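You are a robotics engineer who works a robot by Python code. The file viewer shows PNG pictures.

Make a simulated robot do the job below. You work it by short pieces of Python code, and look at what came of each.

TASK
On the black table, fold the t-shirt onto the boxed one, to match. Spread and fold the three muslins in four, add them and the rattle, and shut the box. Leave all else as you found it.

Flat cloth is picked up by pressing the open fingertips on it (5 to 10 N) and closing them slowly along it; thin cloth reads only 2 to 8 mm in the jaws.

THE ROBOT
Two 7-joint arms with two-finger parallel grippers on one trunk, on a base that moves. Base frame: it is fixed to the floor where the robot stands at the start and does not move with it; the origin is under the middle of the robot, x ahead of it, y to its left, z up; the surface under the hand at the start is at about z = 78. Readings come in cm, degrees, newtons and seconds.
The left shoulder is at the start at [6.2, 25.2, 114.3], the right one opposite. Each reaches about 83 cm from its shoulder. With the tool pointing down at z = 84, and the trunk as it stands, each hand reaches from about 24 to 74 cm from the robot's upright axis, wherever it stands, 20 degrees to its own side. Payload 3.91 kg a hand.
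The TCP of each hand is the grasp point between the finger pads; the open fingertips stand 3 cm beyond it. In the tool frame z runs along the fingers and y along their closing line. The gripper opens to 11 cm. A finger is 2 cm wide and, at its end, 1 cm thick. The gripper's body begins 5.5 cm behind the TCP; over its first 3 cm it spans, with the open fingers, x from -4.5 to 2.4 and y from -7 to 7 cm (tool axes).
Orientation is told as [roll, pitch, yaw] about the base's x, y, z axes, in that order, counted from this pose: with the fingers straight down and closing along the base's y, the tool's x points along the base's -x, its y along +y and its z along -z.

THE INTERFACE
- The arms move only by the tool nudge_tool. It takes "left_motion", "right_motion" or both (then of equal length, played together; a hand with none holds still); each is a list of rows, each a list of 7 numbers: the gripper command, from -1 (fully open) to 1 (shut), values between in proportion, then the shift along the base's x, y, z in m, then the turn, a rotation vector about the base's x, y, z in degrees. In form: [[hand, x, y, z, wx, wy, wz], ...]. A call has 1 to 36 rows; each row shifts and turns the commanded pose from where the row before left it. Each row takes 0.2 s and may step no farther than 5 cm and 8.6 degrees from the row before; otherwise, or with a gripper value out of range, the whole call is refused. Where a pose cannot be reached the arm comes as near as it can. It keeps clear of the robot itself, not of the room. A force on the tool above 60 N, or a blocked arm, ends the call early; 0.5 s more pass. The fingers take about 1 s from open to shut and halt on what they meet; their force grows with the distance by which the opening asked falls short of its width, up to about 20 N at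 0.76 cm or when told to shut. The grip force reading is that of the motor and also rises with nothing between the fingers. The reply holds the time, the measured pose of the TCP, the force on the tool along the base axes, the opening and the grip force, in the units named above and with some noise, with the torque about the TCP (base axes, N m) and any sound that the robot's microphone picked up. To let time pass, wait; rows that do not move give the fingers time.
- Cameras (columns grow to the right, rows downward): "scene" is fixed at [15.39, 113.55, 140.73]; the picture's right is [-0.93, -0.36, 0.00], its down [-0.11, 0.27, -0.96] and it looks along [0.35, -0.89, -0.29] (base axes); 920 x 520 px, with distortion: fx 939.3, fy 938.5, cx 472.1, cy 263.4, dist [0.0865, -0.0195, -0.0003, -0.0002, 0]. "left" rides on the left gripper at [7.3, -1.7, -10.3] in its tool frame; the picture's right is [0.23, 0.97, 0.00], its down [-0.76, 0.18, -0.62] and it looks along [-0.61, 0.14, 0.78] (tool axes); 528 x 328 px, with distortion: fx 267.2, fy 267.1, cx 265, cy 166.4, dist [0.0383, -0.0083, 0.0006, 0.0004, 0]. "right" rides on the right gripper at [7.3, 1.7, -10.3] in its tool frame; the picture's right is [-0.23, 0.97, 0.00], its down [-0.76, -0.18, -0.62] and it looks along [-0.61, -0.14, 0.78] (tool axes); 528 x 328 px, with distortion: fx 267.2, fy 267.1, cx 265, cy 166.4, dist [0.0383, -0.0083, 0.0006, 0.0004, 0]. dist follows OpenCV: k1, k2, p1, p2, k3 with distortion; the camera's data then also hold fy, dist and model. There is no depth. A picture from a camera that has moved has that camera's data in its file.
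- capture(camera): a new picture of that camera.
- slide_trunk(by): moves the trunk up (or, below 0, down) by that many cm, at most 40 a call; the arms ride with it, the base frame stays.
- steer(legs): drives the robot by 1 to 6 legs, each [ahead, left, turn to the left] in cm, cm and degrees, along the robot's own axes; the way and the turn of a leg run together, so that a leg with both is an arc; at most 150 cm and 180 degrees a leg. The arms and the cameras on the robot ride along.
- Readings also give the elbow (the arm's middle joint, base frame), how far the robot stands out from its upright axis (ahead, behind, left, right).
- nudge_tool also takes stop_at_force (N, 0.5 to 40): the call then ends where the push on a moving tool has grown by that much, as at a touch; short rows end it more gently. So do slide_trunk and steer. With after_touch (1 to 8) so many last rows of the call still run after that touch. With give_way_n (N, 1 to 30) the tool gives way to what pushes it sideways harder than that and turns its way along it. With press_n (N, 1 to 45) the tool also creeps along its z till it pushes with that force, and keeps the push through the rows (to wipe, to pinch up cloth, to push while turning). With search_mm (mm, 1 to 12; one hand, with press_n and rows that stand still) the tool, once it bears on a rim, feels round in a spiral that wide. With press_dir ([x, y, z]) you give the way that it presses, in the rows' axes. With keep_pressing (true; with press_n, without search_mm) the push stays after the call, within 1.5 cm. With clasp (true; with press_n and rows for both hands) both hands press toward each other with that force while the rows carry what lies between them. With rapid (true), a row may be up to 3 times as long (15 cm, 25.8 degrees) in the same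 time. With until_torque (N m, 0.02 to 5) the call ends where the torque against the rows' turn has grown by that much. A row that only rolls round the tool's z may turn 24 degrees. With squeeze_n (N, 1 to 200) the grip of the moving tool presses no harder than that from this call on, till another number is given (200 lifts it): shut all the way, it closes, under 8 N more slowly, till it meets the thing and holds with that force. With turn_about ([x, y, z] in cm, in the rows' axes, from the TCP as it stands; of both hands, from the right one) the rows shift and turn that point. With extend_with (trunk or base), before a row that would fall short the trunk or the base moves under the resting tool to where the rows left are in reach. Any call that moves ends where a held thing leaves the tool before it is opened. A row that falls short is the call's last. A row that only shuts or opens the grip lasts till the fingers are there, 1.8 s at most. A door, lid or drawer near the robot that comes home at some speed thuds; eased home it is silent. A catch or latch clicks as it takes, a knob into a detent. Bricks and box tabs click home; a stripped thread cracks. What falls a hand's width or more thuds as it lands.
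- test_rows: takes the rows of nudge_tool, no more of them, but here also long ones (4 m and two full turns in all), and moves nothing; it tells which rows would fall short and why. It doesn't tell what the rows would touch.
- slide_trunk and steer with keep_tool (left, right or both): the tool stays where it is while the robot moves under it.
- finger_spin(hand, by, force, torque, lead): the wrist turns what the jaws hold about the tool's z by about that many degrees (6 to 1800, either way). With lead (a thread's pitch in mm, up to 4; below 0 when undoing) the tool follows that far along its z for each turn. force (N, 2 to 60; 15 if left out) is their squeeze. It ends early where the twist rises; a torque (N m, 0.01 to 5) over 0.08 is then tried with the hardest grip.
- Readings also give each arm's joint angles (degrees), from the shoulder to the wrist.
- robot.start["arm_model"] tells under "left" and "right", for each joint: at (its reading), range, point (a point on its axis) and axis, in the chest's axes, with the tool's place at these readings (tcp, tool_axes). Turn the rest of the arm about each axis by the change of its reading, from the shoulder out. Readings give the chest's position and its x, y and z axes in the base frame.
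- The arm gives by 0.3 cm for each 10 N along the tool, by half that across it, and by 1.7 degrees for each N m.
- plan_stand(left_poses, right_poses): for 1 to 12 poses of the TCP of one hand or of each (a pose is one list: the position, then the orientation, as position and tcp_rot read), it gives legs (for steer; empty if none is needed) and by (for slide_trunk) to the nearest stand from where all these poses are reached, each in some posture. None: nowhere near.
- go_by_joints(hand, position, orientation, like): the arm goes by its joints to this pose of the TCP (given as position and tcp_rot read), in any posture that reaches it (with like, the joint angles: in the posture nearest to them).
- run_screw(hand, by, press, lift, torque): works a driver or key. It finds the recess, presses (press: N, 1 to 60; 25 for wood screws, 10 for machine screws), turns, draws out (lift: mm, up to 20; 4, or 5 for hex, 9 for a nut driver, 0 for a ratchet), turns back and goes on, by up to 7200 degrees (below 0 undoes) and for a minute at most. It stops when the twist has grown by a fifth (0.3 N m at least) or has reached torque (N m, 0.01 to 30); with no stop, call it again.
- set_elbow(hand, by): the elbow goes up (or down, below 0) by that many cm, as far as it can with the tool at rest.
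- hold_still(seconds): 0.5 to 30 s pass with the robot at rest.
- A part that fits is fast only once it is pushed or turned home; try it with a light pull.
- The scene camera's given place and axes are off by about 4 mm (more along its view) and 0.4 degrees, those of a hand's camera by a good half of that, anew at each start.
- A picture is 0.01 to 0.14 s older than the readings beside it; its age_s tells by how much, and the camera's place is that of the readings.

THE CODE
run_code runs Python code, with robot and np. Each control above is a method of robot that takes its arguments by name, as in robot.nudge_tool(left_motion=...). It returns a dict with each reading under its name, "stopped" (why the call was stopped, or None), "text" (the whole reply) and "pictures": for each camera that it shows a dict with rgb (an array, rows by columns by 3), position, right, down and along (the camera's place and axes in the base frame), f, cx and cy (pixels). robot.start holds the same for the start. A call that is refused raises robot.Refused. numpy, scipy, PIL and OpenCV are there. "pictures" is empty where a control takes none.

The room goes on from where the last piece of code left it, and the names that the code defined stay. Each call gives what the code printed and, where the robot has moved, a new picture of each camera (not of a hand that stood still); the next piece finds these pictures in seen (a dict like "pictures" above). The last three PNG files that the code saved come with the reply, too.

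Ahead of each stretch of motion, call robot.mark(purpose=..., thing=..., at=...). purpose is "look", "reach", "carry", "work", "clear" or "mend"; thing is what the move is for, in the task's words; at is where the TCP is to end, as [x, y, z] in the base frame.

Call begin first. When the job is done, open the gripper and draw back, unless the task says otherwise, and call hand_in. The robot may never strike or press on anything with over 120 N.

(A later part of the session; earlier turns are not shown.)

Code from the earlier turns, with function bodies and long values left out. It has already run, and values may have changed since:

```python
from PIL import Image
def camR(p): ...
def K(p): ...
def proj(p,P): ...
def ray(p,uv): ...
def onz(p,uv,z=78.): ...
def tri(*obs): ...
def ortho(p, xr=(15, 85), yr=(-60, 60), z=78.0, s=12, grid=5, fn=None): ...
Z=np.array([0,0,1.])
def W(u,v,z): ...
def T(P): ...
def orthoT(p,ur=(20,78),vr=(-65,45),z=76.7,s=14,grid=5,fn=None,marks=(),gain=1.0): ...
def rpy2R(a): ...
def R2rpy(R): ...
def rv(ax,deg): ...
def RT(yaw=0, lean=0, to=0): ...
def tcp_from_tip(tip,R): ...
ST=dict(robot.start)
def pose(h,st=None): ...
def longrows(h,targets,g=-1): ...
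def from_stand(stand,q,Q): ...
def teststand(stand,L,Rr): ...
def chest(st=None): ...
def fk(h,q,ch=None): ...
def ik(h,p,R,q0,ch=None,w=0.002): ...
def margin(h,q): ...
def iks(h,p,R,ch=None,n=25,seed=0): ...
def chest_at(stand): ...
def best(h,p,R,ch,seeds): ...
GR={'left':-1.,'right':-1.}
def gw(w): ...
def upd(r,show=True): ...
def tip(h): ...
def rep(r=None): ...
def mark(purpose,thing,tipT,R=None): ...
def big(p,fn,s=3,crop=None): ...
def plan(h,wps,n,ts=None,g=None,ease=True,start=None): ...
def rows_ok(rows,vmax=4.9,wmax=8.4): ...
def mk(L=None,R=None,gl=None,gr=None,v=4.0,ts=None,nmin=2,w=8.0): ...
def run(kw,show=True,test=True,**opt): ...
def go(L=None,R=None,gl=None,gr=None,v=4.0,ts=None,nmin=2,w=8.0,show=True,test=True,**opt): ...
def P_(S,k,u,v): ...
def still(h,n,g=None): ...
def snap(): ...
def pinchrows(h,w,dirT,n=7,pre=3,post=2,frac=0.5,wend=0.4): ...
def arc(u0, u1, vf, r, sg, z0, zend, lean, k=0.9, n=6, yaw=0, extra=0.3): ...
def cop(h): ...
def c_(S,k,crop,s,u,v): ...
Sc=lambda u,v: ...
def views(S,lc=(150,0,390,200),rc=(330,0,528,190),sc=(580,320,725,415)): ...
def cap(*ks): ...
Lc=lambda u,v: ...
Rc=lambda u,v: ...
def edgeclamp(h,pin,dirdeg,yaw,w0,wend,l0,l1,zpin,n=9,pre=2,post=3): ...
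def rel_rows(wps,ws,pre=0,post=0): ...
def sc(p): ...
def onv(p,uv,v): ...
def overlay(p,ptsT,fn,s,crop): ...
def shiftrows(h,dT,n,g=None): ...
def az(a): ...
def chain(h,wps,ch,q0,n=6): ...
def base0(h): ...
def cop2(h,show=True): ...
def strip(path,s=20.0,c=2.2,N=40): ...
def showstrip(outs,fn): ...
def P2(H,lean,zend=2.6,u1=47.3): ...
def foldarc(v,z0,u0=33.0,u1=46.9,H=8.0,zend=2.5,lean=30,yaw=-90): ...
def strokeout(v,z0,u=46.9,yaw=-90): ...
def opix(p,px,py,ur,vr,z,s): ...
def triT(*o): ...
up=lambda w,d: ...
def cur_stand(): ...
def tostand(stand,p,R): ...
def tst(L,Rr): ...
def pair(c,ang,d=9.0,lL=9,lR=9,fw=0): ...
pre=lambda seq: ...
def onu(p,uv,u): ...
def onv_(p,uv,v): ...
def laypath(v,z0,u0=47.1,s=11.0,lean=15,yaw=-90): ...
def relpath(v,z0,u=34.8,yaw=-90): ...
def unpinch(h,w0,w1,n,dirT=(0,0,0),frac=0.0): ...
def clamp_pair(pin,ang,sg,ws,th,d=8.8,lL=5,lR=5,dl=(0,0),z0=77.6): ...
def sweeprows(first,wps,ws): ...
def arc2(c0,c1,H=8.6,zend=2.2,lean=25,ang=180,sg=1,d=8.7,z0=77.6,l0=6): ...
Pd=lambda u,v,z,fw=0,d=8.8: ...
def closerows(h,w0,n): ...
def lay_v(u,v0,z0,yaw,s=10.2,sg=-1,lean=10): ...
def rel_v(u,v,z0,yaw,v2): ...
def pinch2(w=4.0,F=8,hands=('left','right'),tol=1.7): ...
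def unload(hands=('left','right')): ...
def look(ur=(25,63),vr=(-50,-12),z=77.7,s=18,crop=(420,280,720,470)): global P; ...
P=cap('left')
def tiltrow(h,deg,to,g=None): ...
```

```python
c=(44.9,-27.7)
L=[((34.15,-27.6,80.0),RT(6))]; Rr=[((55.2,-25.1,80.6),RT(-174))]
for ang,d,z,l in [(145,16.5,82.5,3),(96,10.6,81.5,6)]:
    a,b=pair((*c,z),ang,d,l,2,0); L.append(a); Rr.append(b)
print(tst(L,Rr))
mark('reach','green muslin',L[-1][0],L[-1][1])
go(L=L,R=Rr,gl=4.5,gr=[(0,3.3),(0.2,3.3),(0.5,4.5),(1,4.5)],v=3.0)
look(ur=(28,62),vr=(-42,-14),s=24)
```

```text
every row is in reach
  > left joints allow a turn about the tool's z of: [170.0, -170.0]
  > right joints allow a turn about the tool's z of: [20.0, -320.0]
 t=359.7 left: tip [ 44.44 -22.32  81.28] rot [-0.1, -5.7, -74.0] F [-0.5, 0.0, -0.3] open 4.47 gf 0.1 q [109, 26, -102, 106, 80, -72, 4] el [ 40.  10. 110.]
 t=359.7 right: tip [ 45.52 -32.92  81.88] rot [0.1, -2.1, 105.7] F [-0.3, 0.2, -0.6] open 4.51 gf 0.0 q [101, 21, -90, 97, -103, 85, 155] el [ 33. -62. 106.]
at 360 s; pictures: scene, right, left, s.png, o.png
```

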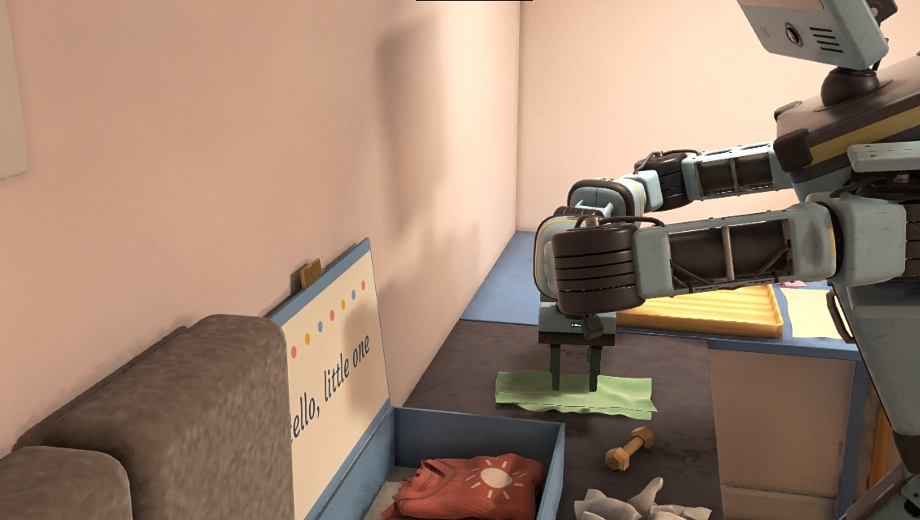

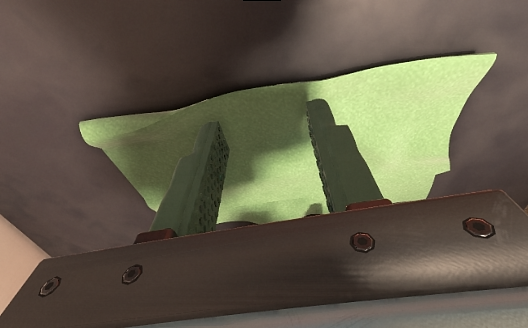

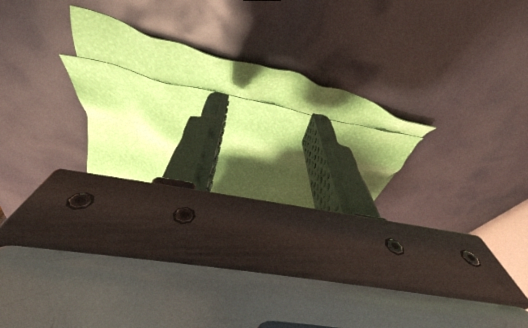

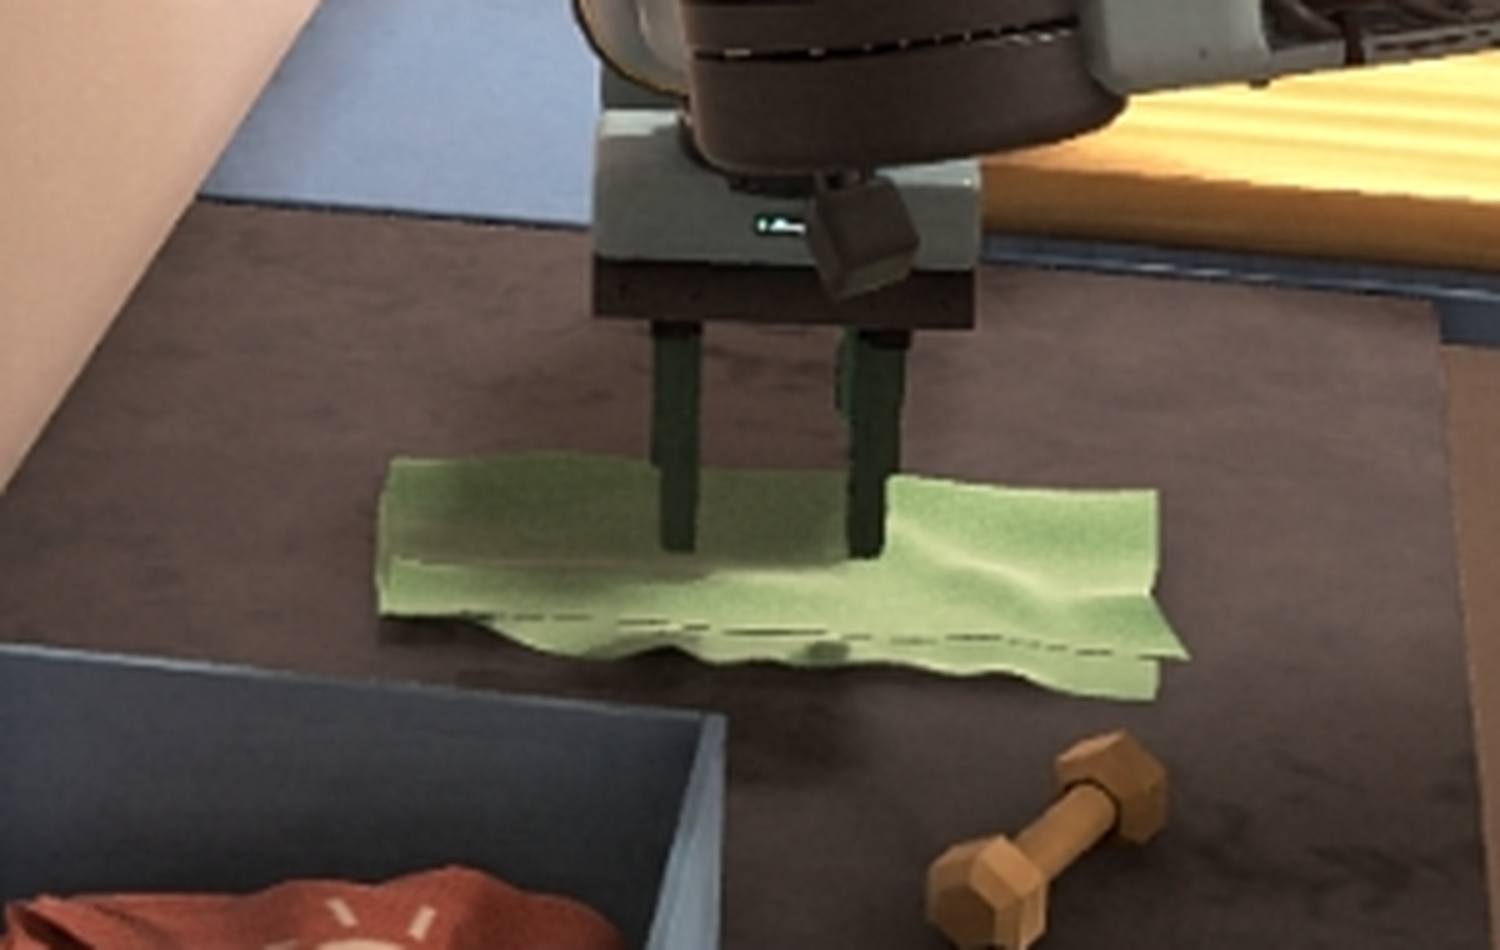

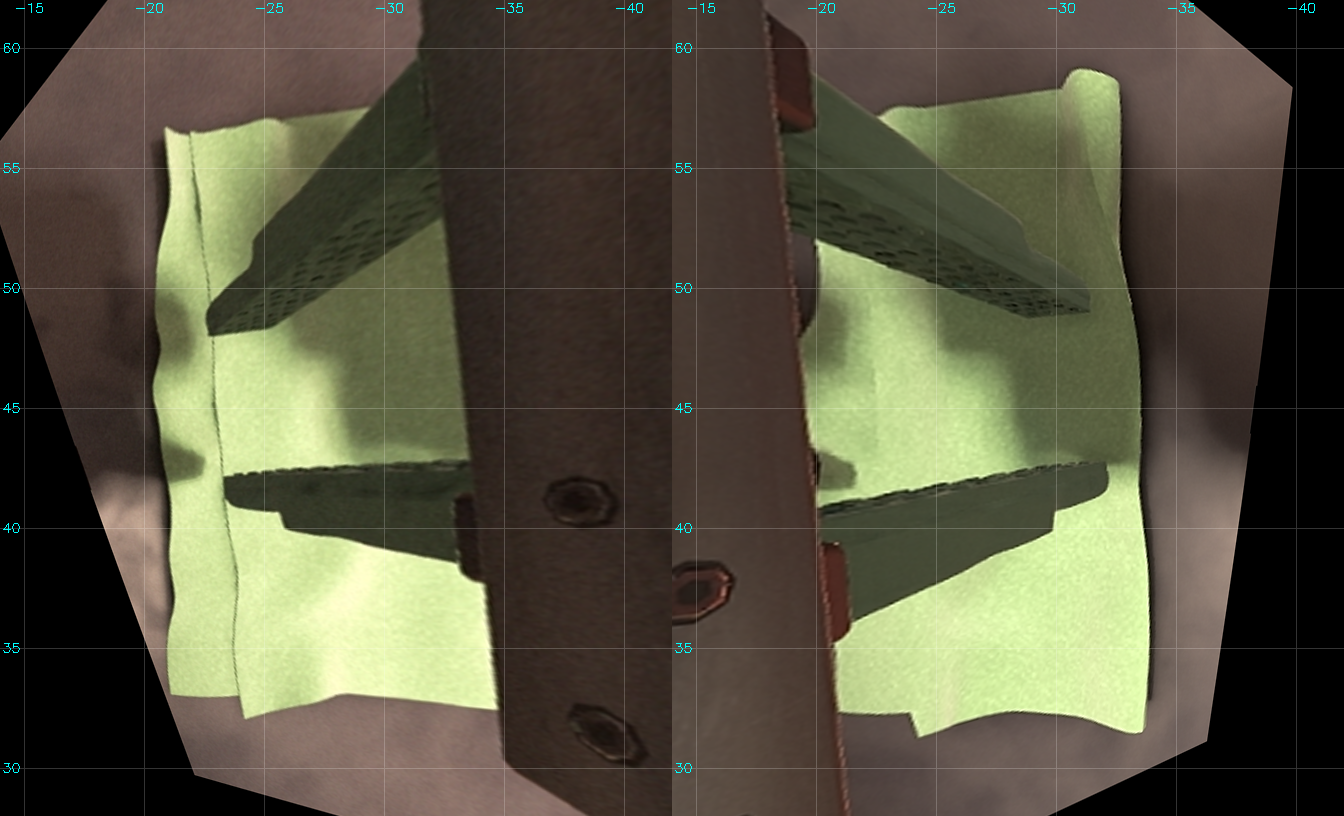

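```python
a,b=pair((45.2,-27.55,78.5),94.3,10.2,7,2,0)
print(np.round(a[0],2),np.round(b[0],2))
mark('reach','green muslin',(a[0][0],a[0][1],77.8),a[1])
go(L=[a],R=[b],v=2.0,nmin=3,show=False)
ok=pinch2(w=4.5,F=8,tol=1.8)
look(ur=(28,62),vr=(-42,-14),s=24)
```

```text
[ 44.82 -22.46  78.5 ] [ 45.58 -32.64  79.1 ]
left CoP along tool y (az 5) -0.38 tool x 1.13 F [-0.3  1.3 10. ] tip [ 44.8  -22.55  77.77]
right CoP along tool y (az -176) 0.14 tool x 0.54 F [-1.1 -1.1 11.4] tip [ 45.54 -32.61  78.34]
[(0.54, 3.9, 369.7), (0.58, 3.8, 369.7)]
 t=370.2 left: tip [ 44.8  -22.66  77.79] rot [0.6, -7.4, -75.5] F [-0.1, -0.6, 8.2] open 0.54 gf 4.7 q [105, 26, -103, 103, 75, -68, 1] el [ 40.   9. 108.]
 t=370.2 right: tip [ 45.47 -32.47  78.38] rot [-0.3, -2.2, 104.5] F [-1.2, 0.8, 7.1] open 0.58 gf 3.5 q [98, 20, -91, 95, -107, 82, 155] el [ 32. -61. 104.]
at 370 s; pictures: scene, right, left, s.png, o.png
```

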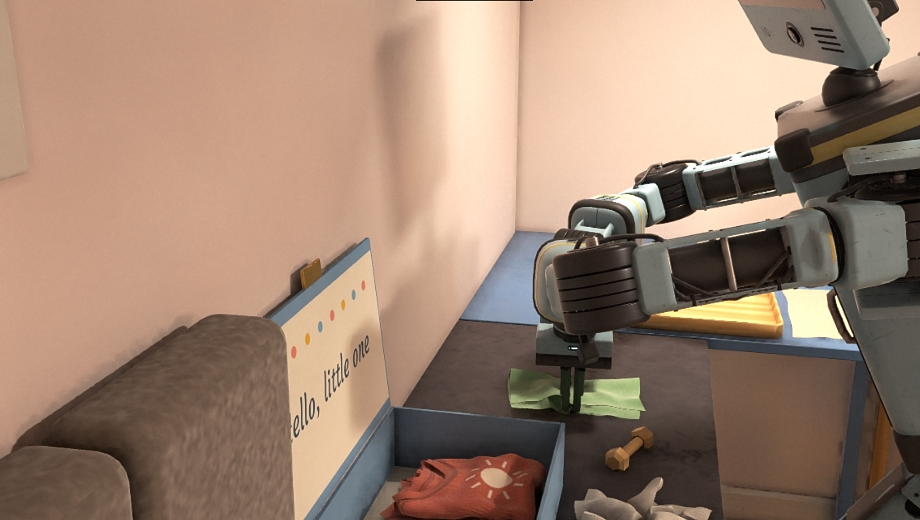

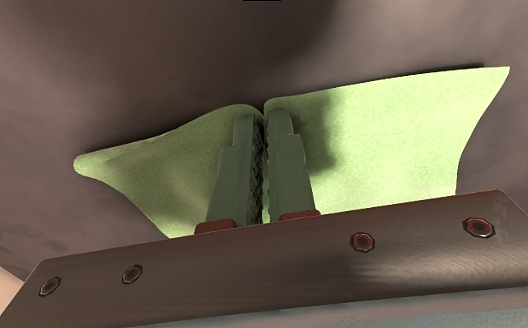

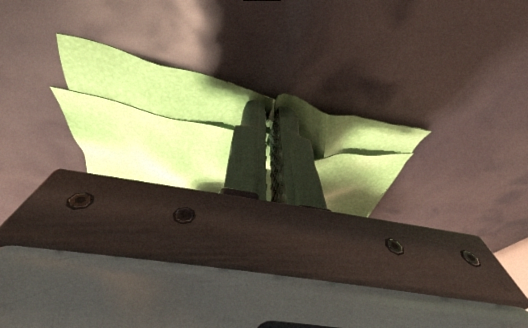

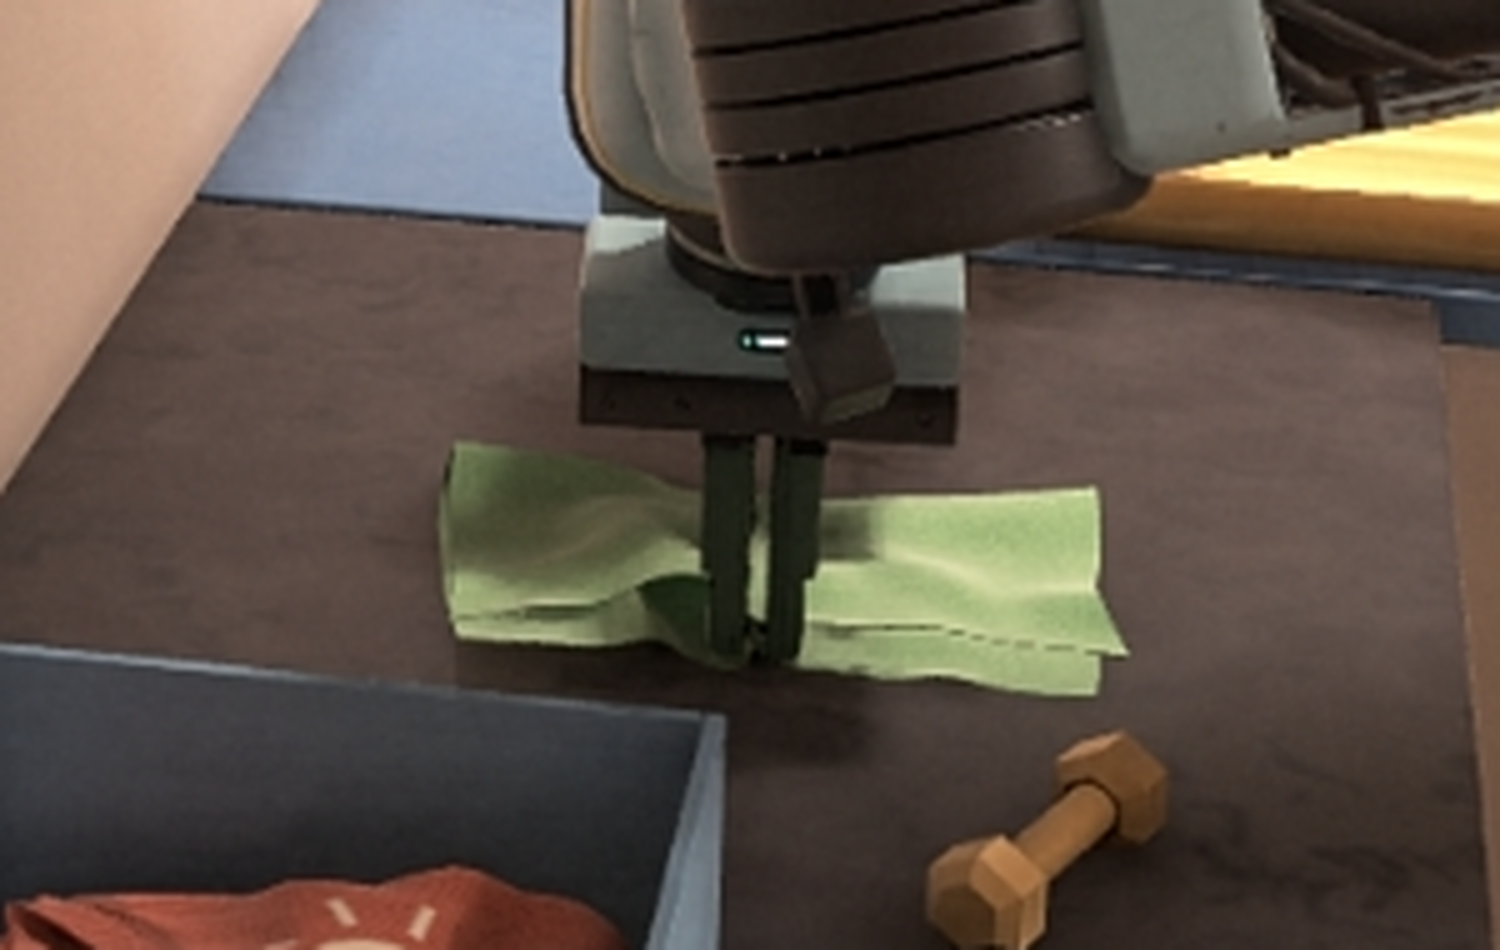

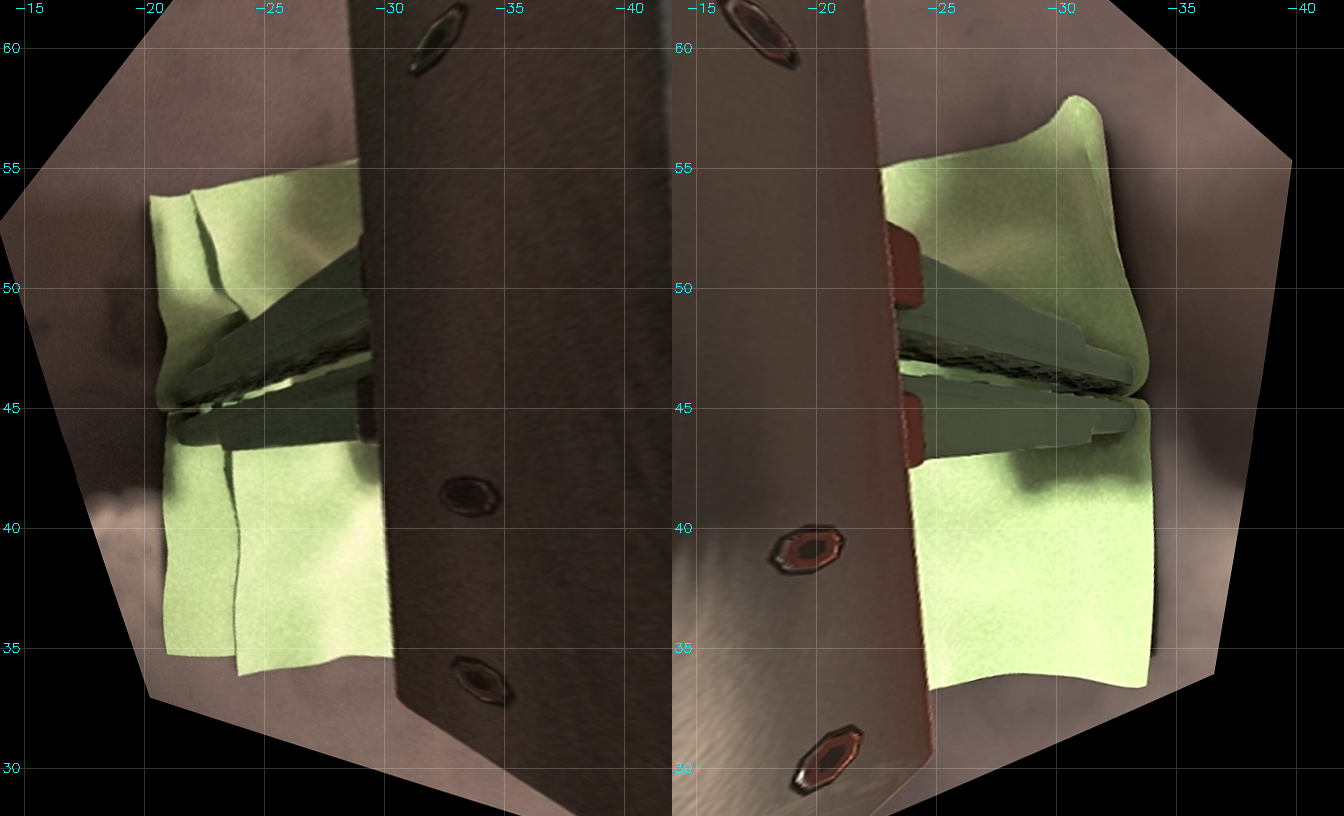

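```python
unload()
def boxpath(d,lL,lR,vc=25.2,u0=57.5,fw=5):
    return [pair((u0-3,vc,101),90,d,lL,lR,fw*0.5),pair((u0,vc,90),90,d,lL,lR,fw),pair((u0-5.5,vc,84),90,d,lL,lR,fw),pair((u0-9.5,vc,80.6),90,d,lL,lR,fw)]
for stand in [(-1,3,18),(-1,6,10),(-1,8,4),(-1,10,4),(-1,12,4),(-1,6,14)]:
    for lL,lR in [(2,16),(4,8),(6,3)]:
        ps=boxpath(10.2,lL,lR)
        a0,b0=pair((45.2,-27.55,101),94.3,10.2,7,2,0)
        L=[a0]+[tostand(stand,*p[0]) for p in ps]; Rr=[b0]+[tostand(stand,*p[1]) for p in ps]
        print(stand,lL,lR,tst(L,Rr)[:200].replace('\n',' | '))
```

```text
[(0.2, 19.3, np.float64(77.81), 371.5), (0.19, 20.2, np.float64(78.38), 371.5)]
(-1, 3, 18) 2 16 every row is in reach
(-1, 3, 18) 4 8 every row is in reach
(-1, 3, 18) 6 3 every row is in reach
(-1, 6, 10) 2 16 every row is in reach
(-1, 6, 10) 4 8 every row is in reach
(-1, 6, 10) 6 3 right hand would fall short: row 2, 3 (row 2: the arm would meet the robot's body; short by 1.3 cm and 1.0 degrees; the last pose is in reach with the trunk moved by -20.0 cm; with extend_with the rob
(-1, 8, 4) 2 16 every row is in reach
(-1, 8, 4) 4 8 right hand would fall short: row 2, 3, 4 (row 2: the arm would meet the robot's body; short by 2.3 cm and 1.0 degrees; the last pose is in reach with the trunk moved by -20.0 cm; with extend_with the 
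(-1, 8, 4) 6 3 right hand would fall short: row 2, 3, 4 (row 2: the arm would meet the robot's body; short by 3.8 cm and 1.0 degrees; no clear posture reaches the last pose from here; it does with the base -7.1 cm a
(-1, 10, 4) 2 16 every row is in reach
(-1, 10, 4) 4 8 right hand would fall short: row 2, 3 (row 2: the arm would meet the robot's body; short by 0.4 cm and 0.0 degrees; the last pose is in reach with the trunk moved by -20.0 cm; with extend_with the rob
(-1, 10, 4) 6 3 right hand would fall short: row 2, 3, 4 (row 2: the arm would meet the robot's body; short by 2.1 cm and 1.0 degrees; the last pose is in reach with the trunk moved by -20.0 cm; with extend_with the 
(-1, 12, 4) 2 16 every row is in reach
(-1, 12, 4) 4 8 every row is in reach
(-1, 12, 4) 6 3 right hand would fall short: row 2, 3 (row 2: the arm would meet the robot's body; short by 0.5 cm and 0.0 degrees; the last pose is in reach with the trunk moved by -20.0 cm; with extend_with the rob
(-1, 6, 14) 2 16 every row is in reach
(-1, 6, 14) 4 8 every row is in reach
(-1, 6, 14) 6 3 every row is in reach
at 372 s; pictures: scene, right, left
```

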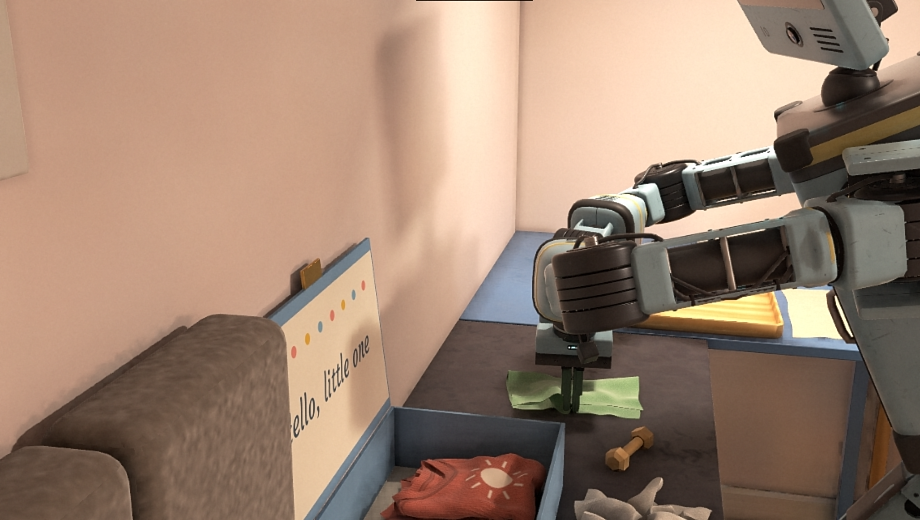

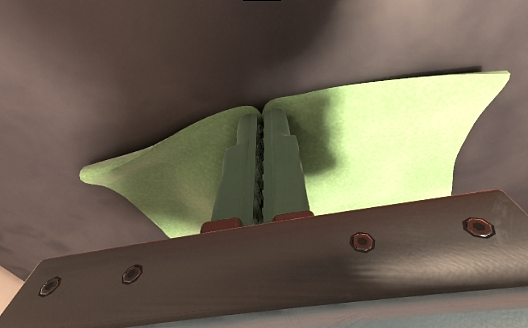

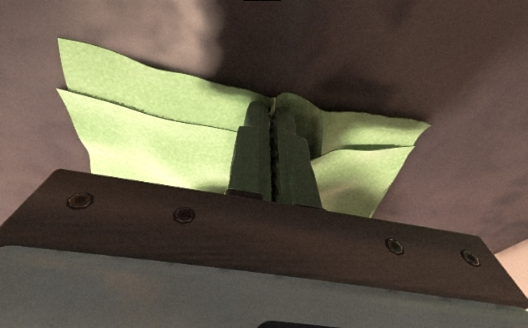

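```python
ps=[pair((45.15,-27.55,z),94.3,d,lL,lR,0) for z,d,lL,lR in [(82,10.0,7,2),(90,10.1,6,3),(100,10.1,5,4)]]
mark('work','green muslin',ps[-1][0][0],ps[-1][0][1])
go(L=[p[0] for p in ps],R=[p[1] for p in ps],v=2.6)
P=cap(); big(P['scene'],'s.png',5,(450,200,700,420)); big(P['left'],'l.png',2); big(P['right'],'r.png',2)
```

```text
> left joints allow a turn about the tool's z of: [170.0, -200.0]
  > right joints allow a turn about the tool's z of: [10.0, -330.0]
 t=374.4 left: tip [ 44.77 -22.53  99.91] rot [-0.2, -5.3, -75.5] F [-0.4, -0.8, -0.1] open 0.2 gf 20.1 q [125, 27, -89, 107, 100, -88, 1] el [ 40.  10. 120.]
 t=374.4 right: tip [ 45.46 -32.6  100.54] rot [0.1, -3.9, 104.4] F [-0.7, 1.0, -1.1] open 0.19 gf 20.1 q [115, 21, -76, 99, -87, 100, 158] el [ 34. -62. 115.]
at 375 s; pictures: scene, right, left, s.png, l.png, r.png
```

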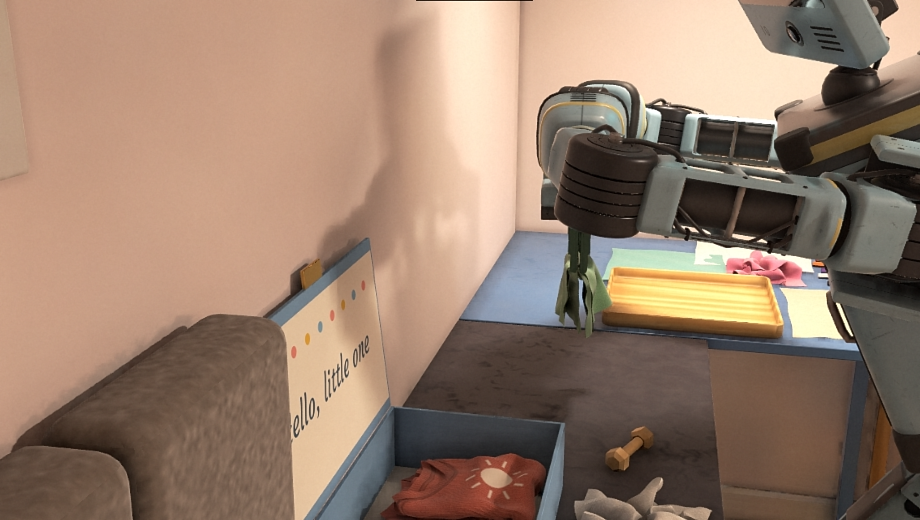

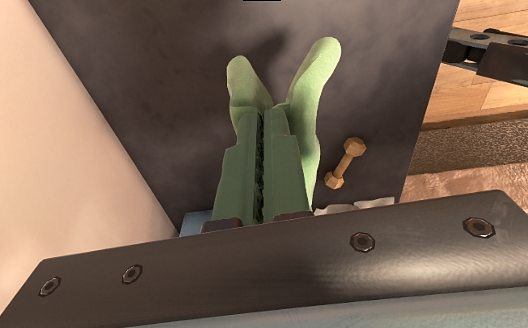

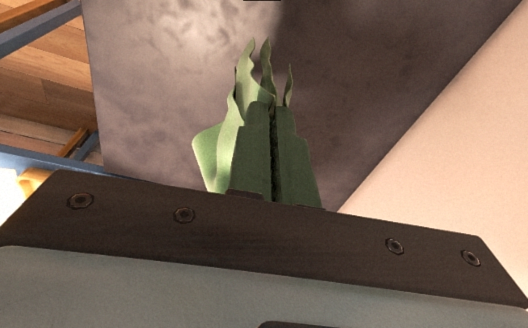

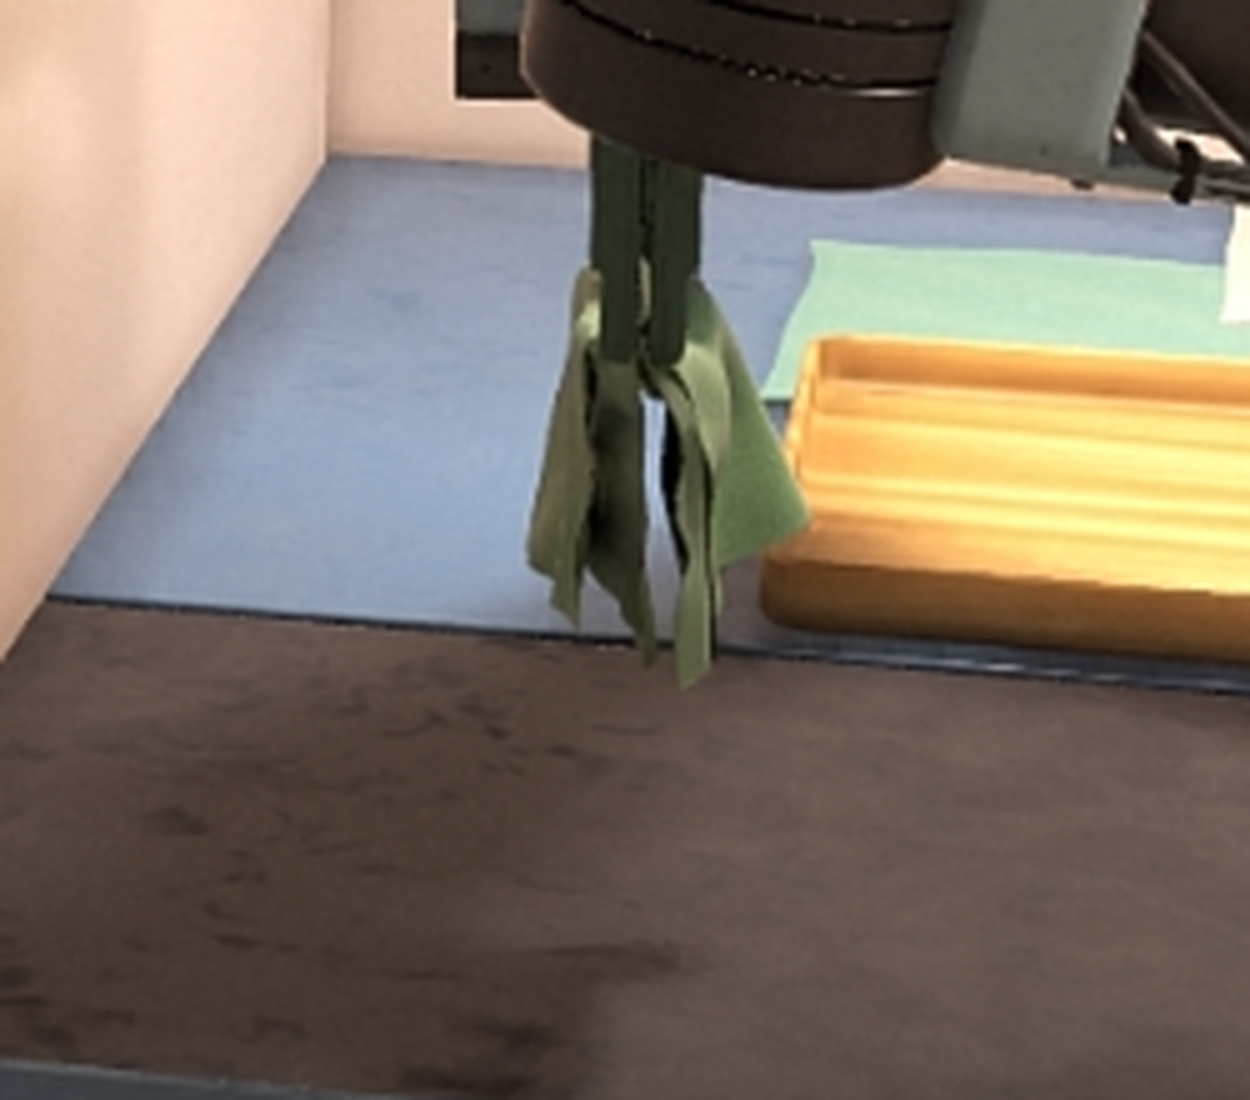

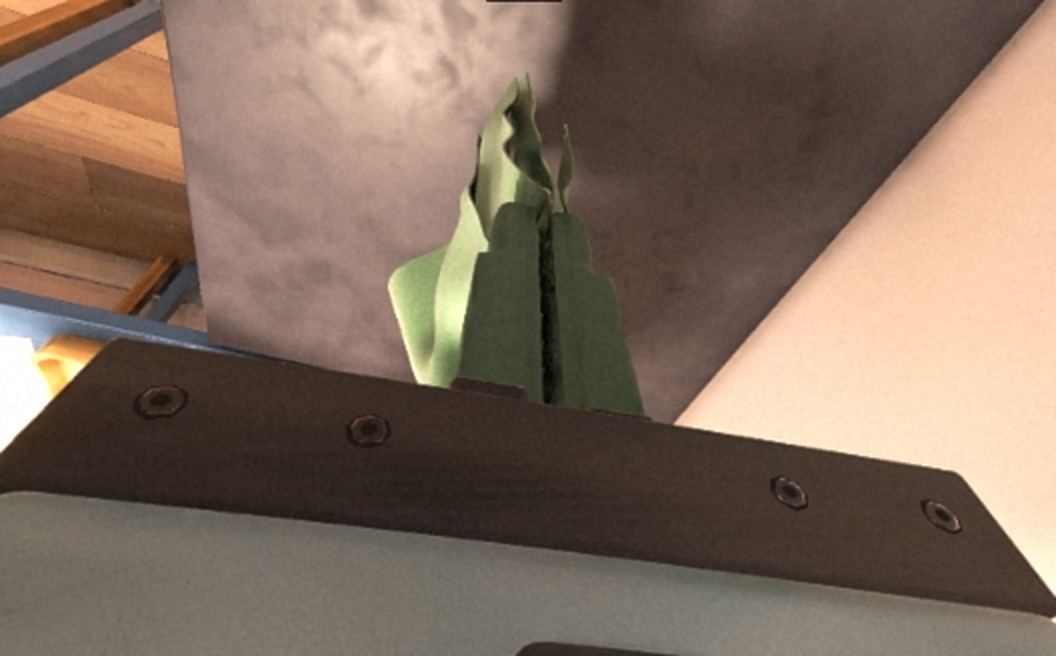

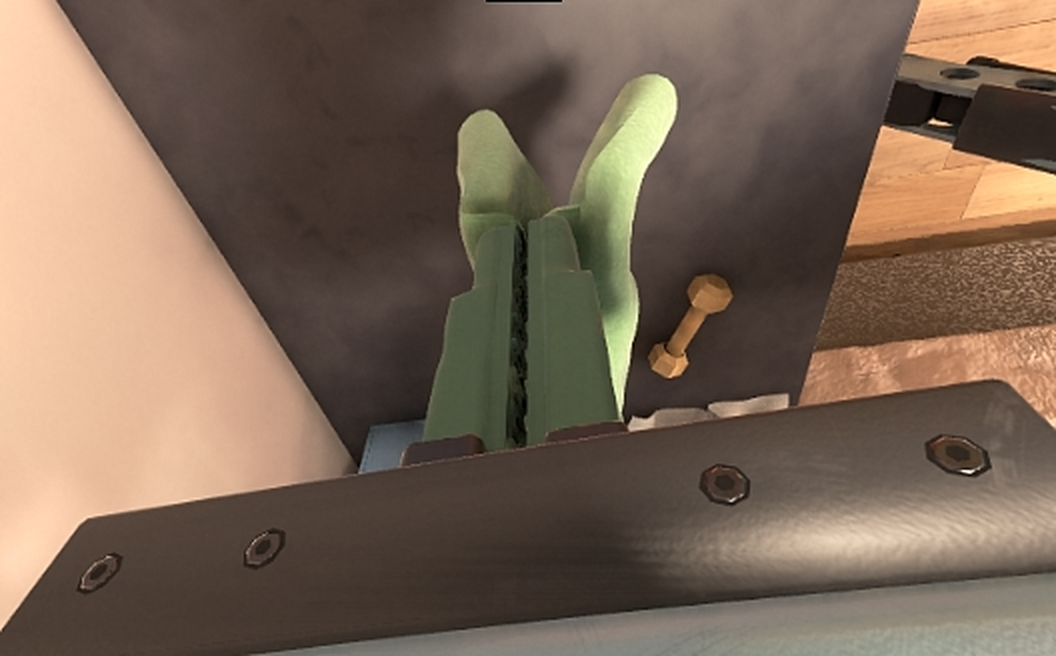

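```python
P=cap(); S=sc(P['scene'])
print(triT((S,(611,304)),(P['right'],(326,40))),triT((S,(556,311)),(P['right'],(240,57))))
def boxpath2(d,lL,lR,vc=25.2,zf=78.0,fw=0,ue=57.2):
    return [pair((u,vc,z),90,d,lL,lR,f) for u,z,f in [(41,97,0),(46,92.5,0),(50.5,86.5,fw*.5),(54,zf+4.3,fw),(ue,zf+2.0,fw)]]
a0,b0=(tuple(tip('left')),pose('left')[1]),(tuple(tip('right')),pose('right')[1])
for stand in [(-1,3,18),(-1,6,14),(-1,6,10),(-1,9,10),(-1,10,4)]:
    for lL,lR,fw in [(4,8,0),(4,8,-8),(5,4,-5)]:
        ps=boxpath2(10.1,lL,lR,fw=fw)
        L=[tostand(stand,*p[0]) for p in ps]; Rr=[tostand(stand,*p[1]) for p in ps]
        print(stand,lL,lR,fw,tst(L,Rr)[:150].replace('\n',' | '))
```

```text
(array([ 40.17, -33.37,  91.29]), array([0.18, 0.18])) (array([ 47.99, -32.56,  89.75]), array([0.58, 0.58]))
(-1, 3, 18) 4 8 0 every row is in reach
(-1, 3, 18) 4 8 -8 right hand would fall short: row 5 (row 5: the arm would meet the robot's body; short by 2.4 cm and 0.0 degrees; the last pose is in reach with the tr
(-1, 3, 18) 5 4 -5 right hand would fall short: row 5 (row 5: the arm would meet the robot's body; short by 3.5 cm and 0.0 degrees; the last pose is in reach with the tr
(-1, 6, 14) 4 8 0 every row is in reach
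(-1, 6, 14) 4 8 -8 right hand would fall short: row 5 (row 5: the arm would meet the robot's body; short by 2.8 cm and 0.0 degrees; the last pose is in reach with the tr
(-1, 6, 14) 5 4 -5 right hand would fall short: row 4, 5 (row 4: the arm would meet the robot's body; short by 0.6 cm and 0.0 degrees; the last pose is in reach with the
(-1, 6, 10) 4 8 0 right hand would fall short: row 4, 5 (row 4: the arm would meet the robot's body; short by 0.9 cm and 0.0 degrees; no clear posture reaches the last 
(-1, 6, 10) 4 8 -8 right hand would fall short: row 4, 5 (row 4: the arm would meet the robot's body; short by 3.8 cm and 3.0 degrees; no clear posture reaches the last 
(-1, 6, 10) 5 4 -5 right hand would fall short: row 1, 4, 5 (row 1: the arm would meet the robot's body; short by 0.3 cm and 0.0 degrees; no clear posture reaches the la
(-1, 9, 10) 4 8 0 every row is in reach
(-1, 9, 10) 4 8 -8 right hand would fall short: row 5 (row 5: the arm would meet the robot's body; short by 3.2 cm and 0.0 degrees; the last pose is in reach with the tr
(-1, 9, 10) 5 4 -5 right hand would fall short: row 4, 5 (row 4: the arm would meet the robot's body; short by 0.8 cm and 0.0 degrees; no clear posture reaches the last 
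(-1, 10, 4) 4 8 0 right hand would fall short: row 5 (row 5: the arm would meet the robot's body; short by 3.6 cm and 0.0 degrees; no clear posture reaches the last pos
(-1, 10, 4) 4 8 -8 right hand would fall short: row 4, 5 (row 4: the arm would meet the robot's body; short by 2.8 cm and 2.0 degrees; no clear posture reaches the last 
(-1, 10, 4) 5 4 -5 right hand would fall short: row 4, 5 (row 4: the arm would meet the robot's body; short by 4.2 cm and 2.0 degrees; no clear posture reaches the last
at 376 s; pictures: scene
```

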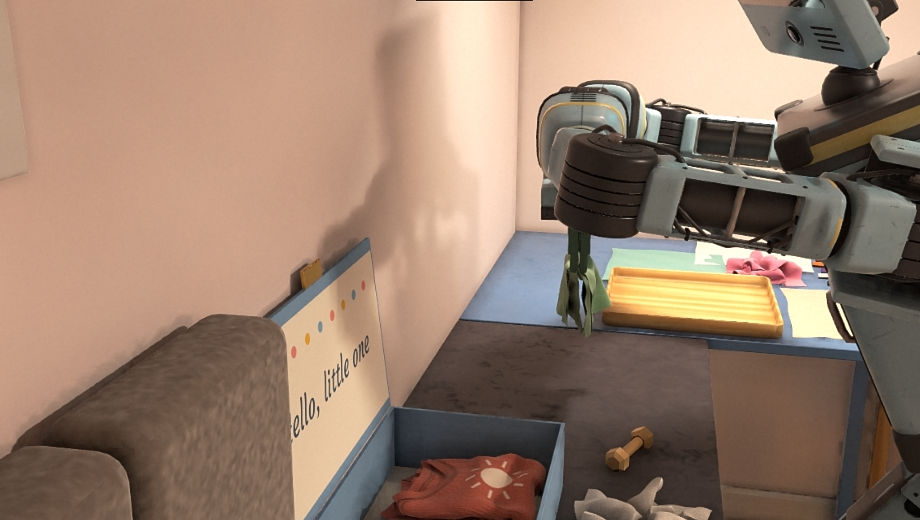

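```python
print([l for l in ST['text'].split('\n') if l.startswith(('stands out','robot x','chest','trunk'))])
for stand in [(-1,3,22),(-1,5,20),(-1,0,24),(-1,3,26),(-1,7,18)]:
    for lL,lR,fw in [(4,8,0),(4,6,-6)]:
        ps=boxpath2(10.1,lL,lR,fw=fw)
        L=[tostand(stand,*p[0]) for p in ps]; Rr=[tostand(stand,*p[1]) for p in ps]
        print(stand,lL,lR,fw,tst(L,Rr)[:110].replace('\n',' | '))
stand=(-1,5,20); ch=chest_at(stand); ps=boxpath2(10.1,4,8)
for k,h in enumerate(('left','right')):
    q=np.array(ST[h+'_joint angles'],float)
    for p in ps:
        q,e=ik(h,tcp_from_tip(W(*p[k][0]),p[k][1]),p[k][1],q,ch)
        print(h,np.round(p[k][0],1),round(e,2),[T(x).round(0).tolist() for x in fk(h,q,ch)[2][3:]])
```

```text
['trunk travel left (down, up): [-40.8, 10.7]', 'robot x, y, heading: [3.13, -23.62, 4.0]', 'stands out: [53.0, 29.0, 43.0, 41.0]', 'chest position: [7.68, -23.06, 115.55]', 'chest axes: [[0.8979, 0.0623, -0.4359], [-0.0692, 0.9976, 0.0], [0.4348, 0.0301, 0.9]]']
(-1, 3, 22) 4 8 0 every row is in reach
(-1, 3, 22) 4 6 -6 every row is in reach
(-1, 5, 20) 4 8 0 every row is in reach
(-1, 5, 20) 4 6 -6 every row is in reach
(-1, 0, 24) 4 8 0 every row is in reach
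(-1, 0, 24) 4 6 -6 every row is in reach
(-1, 3, 26) 4 8 0 every row is in reach
(-1, 3, 26) 4 6 -6 every row is in reach
(-1, 7, 18) 4 8 0 every row is in reach
(-1, 7, 18) 4 6 -6 every row is in reach
left [41.  30.2 97. ] 0.0 [[22.0, 56.0, 117.0], [30.0, 50.0, 118.0], [41.0, 32.0, 119.0], [41.0, 31.0, 113.0]]
left [46.  30.2 92.5] 0.0 [[25.0, 54.0, 115.0], [33.0, 48.0, 115.0], [46.0, 32.0, 114.0], [46.0, 31.0, 109.0]]
left [50.5 30.2 86.5] 0.0 [[27.0, 51.0, 112.0], [36.0, 47.0, 111.0], [51.0, 32.0, 108.0], [50.0, 31.0, 103.0]]
left [54.  30.2 82.3] 0.0 [[29.0, 49.0, 110.0], [38.0, 45.0, 108.0], [54.0, 32.0, 104.0], [54.0, 31.0, 99.0]]
left [57.2 30.2 80. ] 0.0 [[30.0, 45.0, 109.0], [40.0, 43.0, 106.0], [57.0, 32.0, 102.0], [57.0, 31.0, 96.0]]
right [41.  20.2 97.6] 0.0 [[35.0, -10.0, 133.0], [39.0, -1.0, 130.0], [41.0, 17.0, 119.0], [41.0, 18.0, 114.0]]
right [46.  20.2 93.1] 0.0 [[38.0, -9.0, 129.0], [42.0, -0.0, 126.0], [46.0, 17.0, 115.0], [46.0, 18.0, 109.0]]
right [50.5 20.2 87.1] 0.0 [[40.0, -8.0, 124.0], [45.0, 0.0, 120.0], [50.0, 17.0, 109.0], [51.0, 18.0, 103.0]]
right [54.  20.2 82.9] 0.0 [[40.0, -7.0, 119.0], [46.0, 1.0, 115.0], [54.0, 17.0, 105.0], [54.0, 18.0, 99.0]]
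right [57.2 20.2 80.6] 0.0 [[40.0, -5.0, 115.0], [47.0, 1.0, 112.0], [57.0, 17.0, 102.0], [57.0, 18.0, 97.0]]
at 376 s; pictures: scene
```

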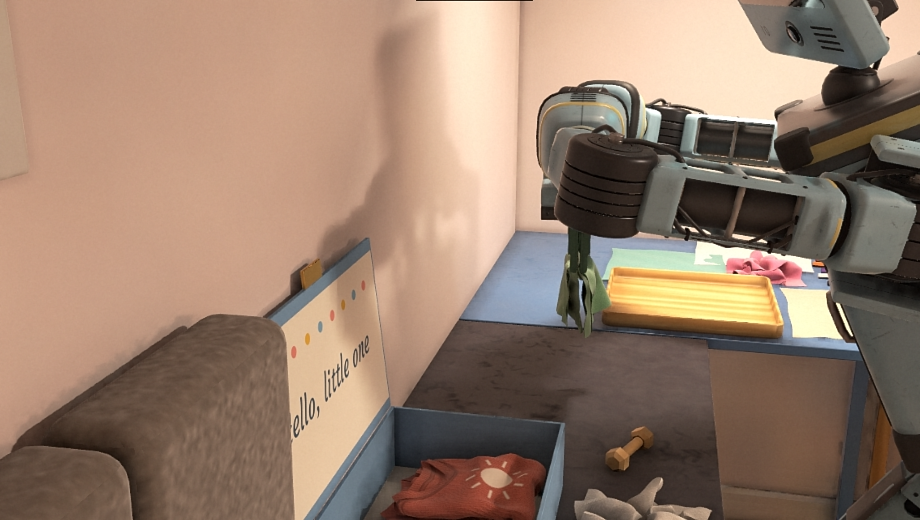

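```python
def leg_to(stand):
    c=cur_stand(); th=stand[2]-c[2]
    d=W(stand[0]-c[0],stand[1]-c[1],0); a=np.radians(c[2]+th/2)
    k=1/np.sinc(np.radians(th)/2/np.pi)
    return [round(float(k*(d[0]*np.cos(a)+d[1]*np.sin(a))),1),round(float(k*(-d[0]*np.sin(a)+d[1]*np.cos(a))),1),round(float(th),1)]
lg=leg_to((-1.5,3,22)); print(lg)
mark('carry','green muslin',(41.7,18.4,100),RT(-68))
upd(robot.steer(legs=[lg])); print(cur_stand())
P=cap(); big(P['scene'],'s.png',2)
a=orthoT(P['left'],(22,70),(-4,44),78,14); b=orthoT(P['right'],(22,70),(-4,44),78.6,14)
Image.fromarray(np.hstack([a,b])).save('o.png')
```

```text
[0.9, 26.9, 18.0]
 t=378.3 left: tip [41.51 18.32 99.88] rot [-0.2, -5.4, -57.3] F [-0.4, -0.7, -0.5] open 0.2 gf 20.0 q [125, 27, -89, 107, 100, -88, 1] el [ 27.  47. 120.]
 t=378.3 right: tip [ 45.33   8.98 100.48] rot [0.1, -3.8, 122.8] F [-0.7, 1.0, -0.5] open 0.19 gf 19.7 q [115, 21, -76, 99, -87, 100, 158] el [ 43. -22. 115.]
(np.float64(-1.5876616423181333), np.float64(3.0317537019869683), 22.1)
at 379 s; pictures: scene, right, left, s.png, o.png
```

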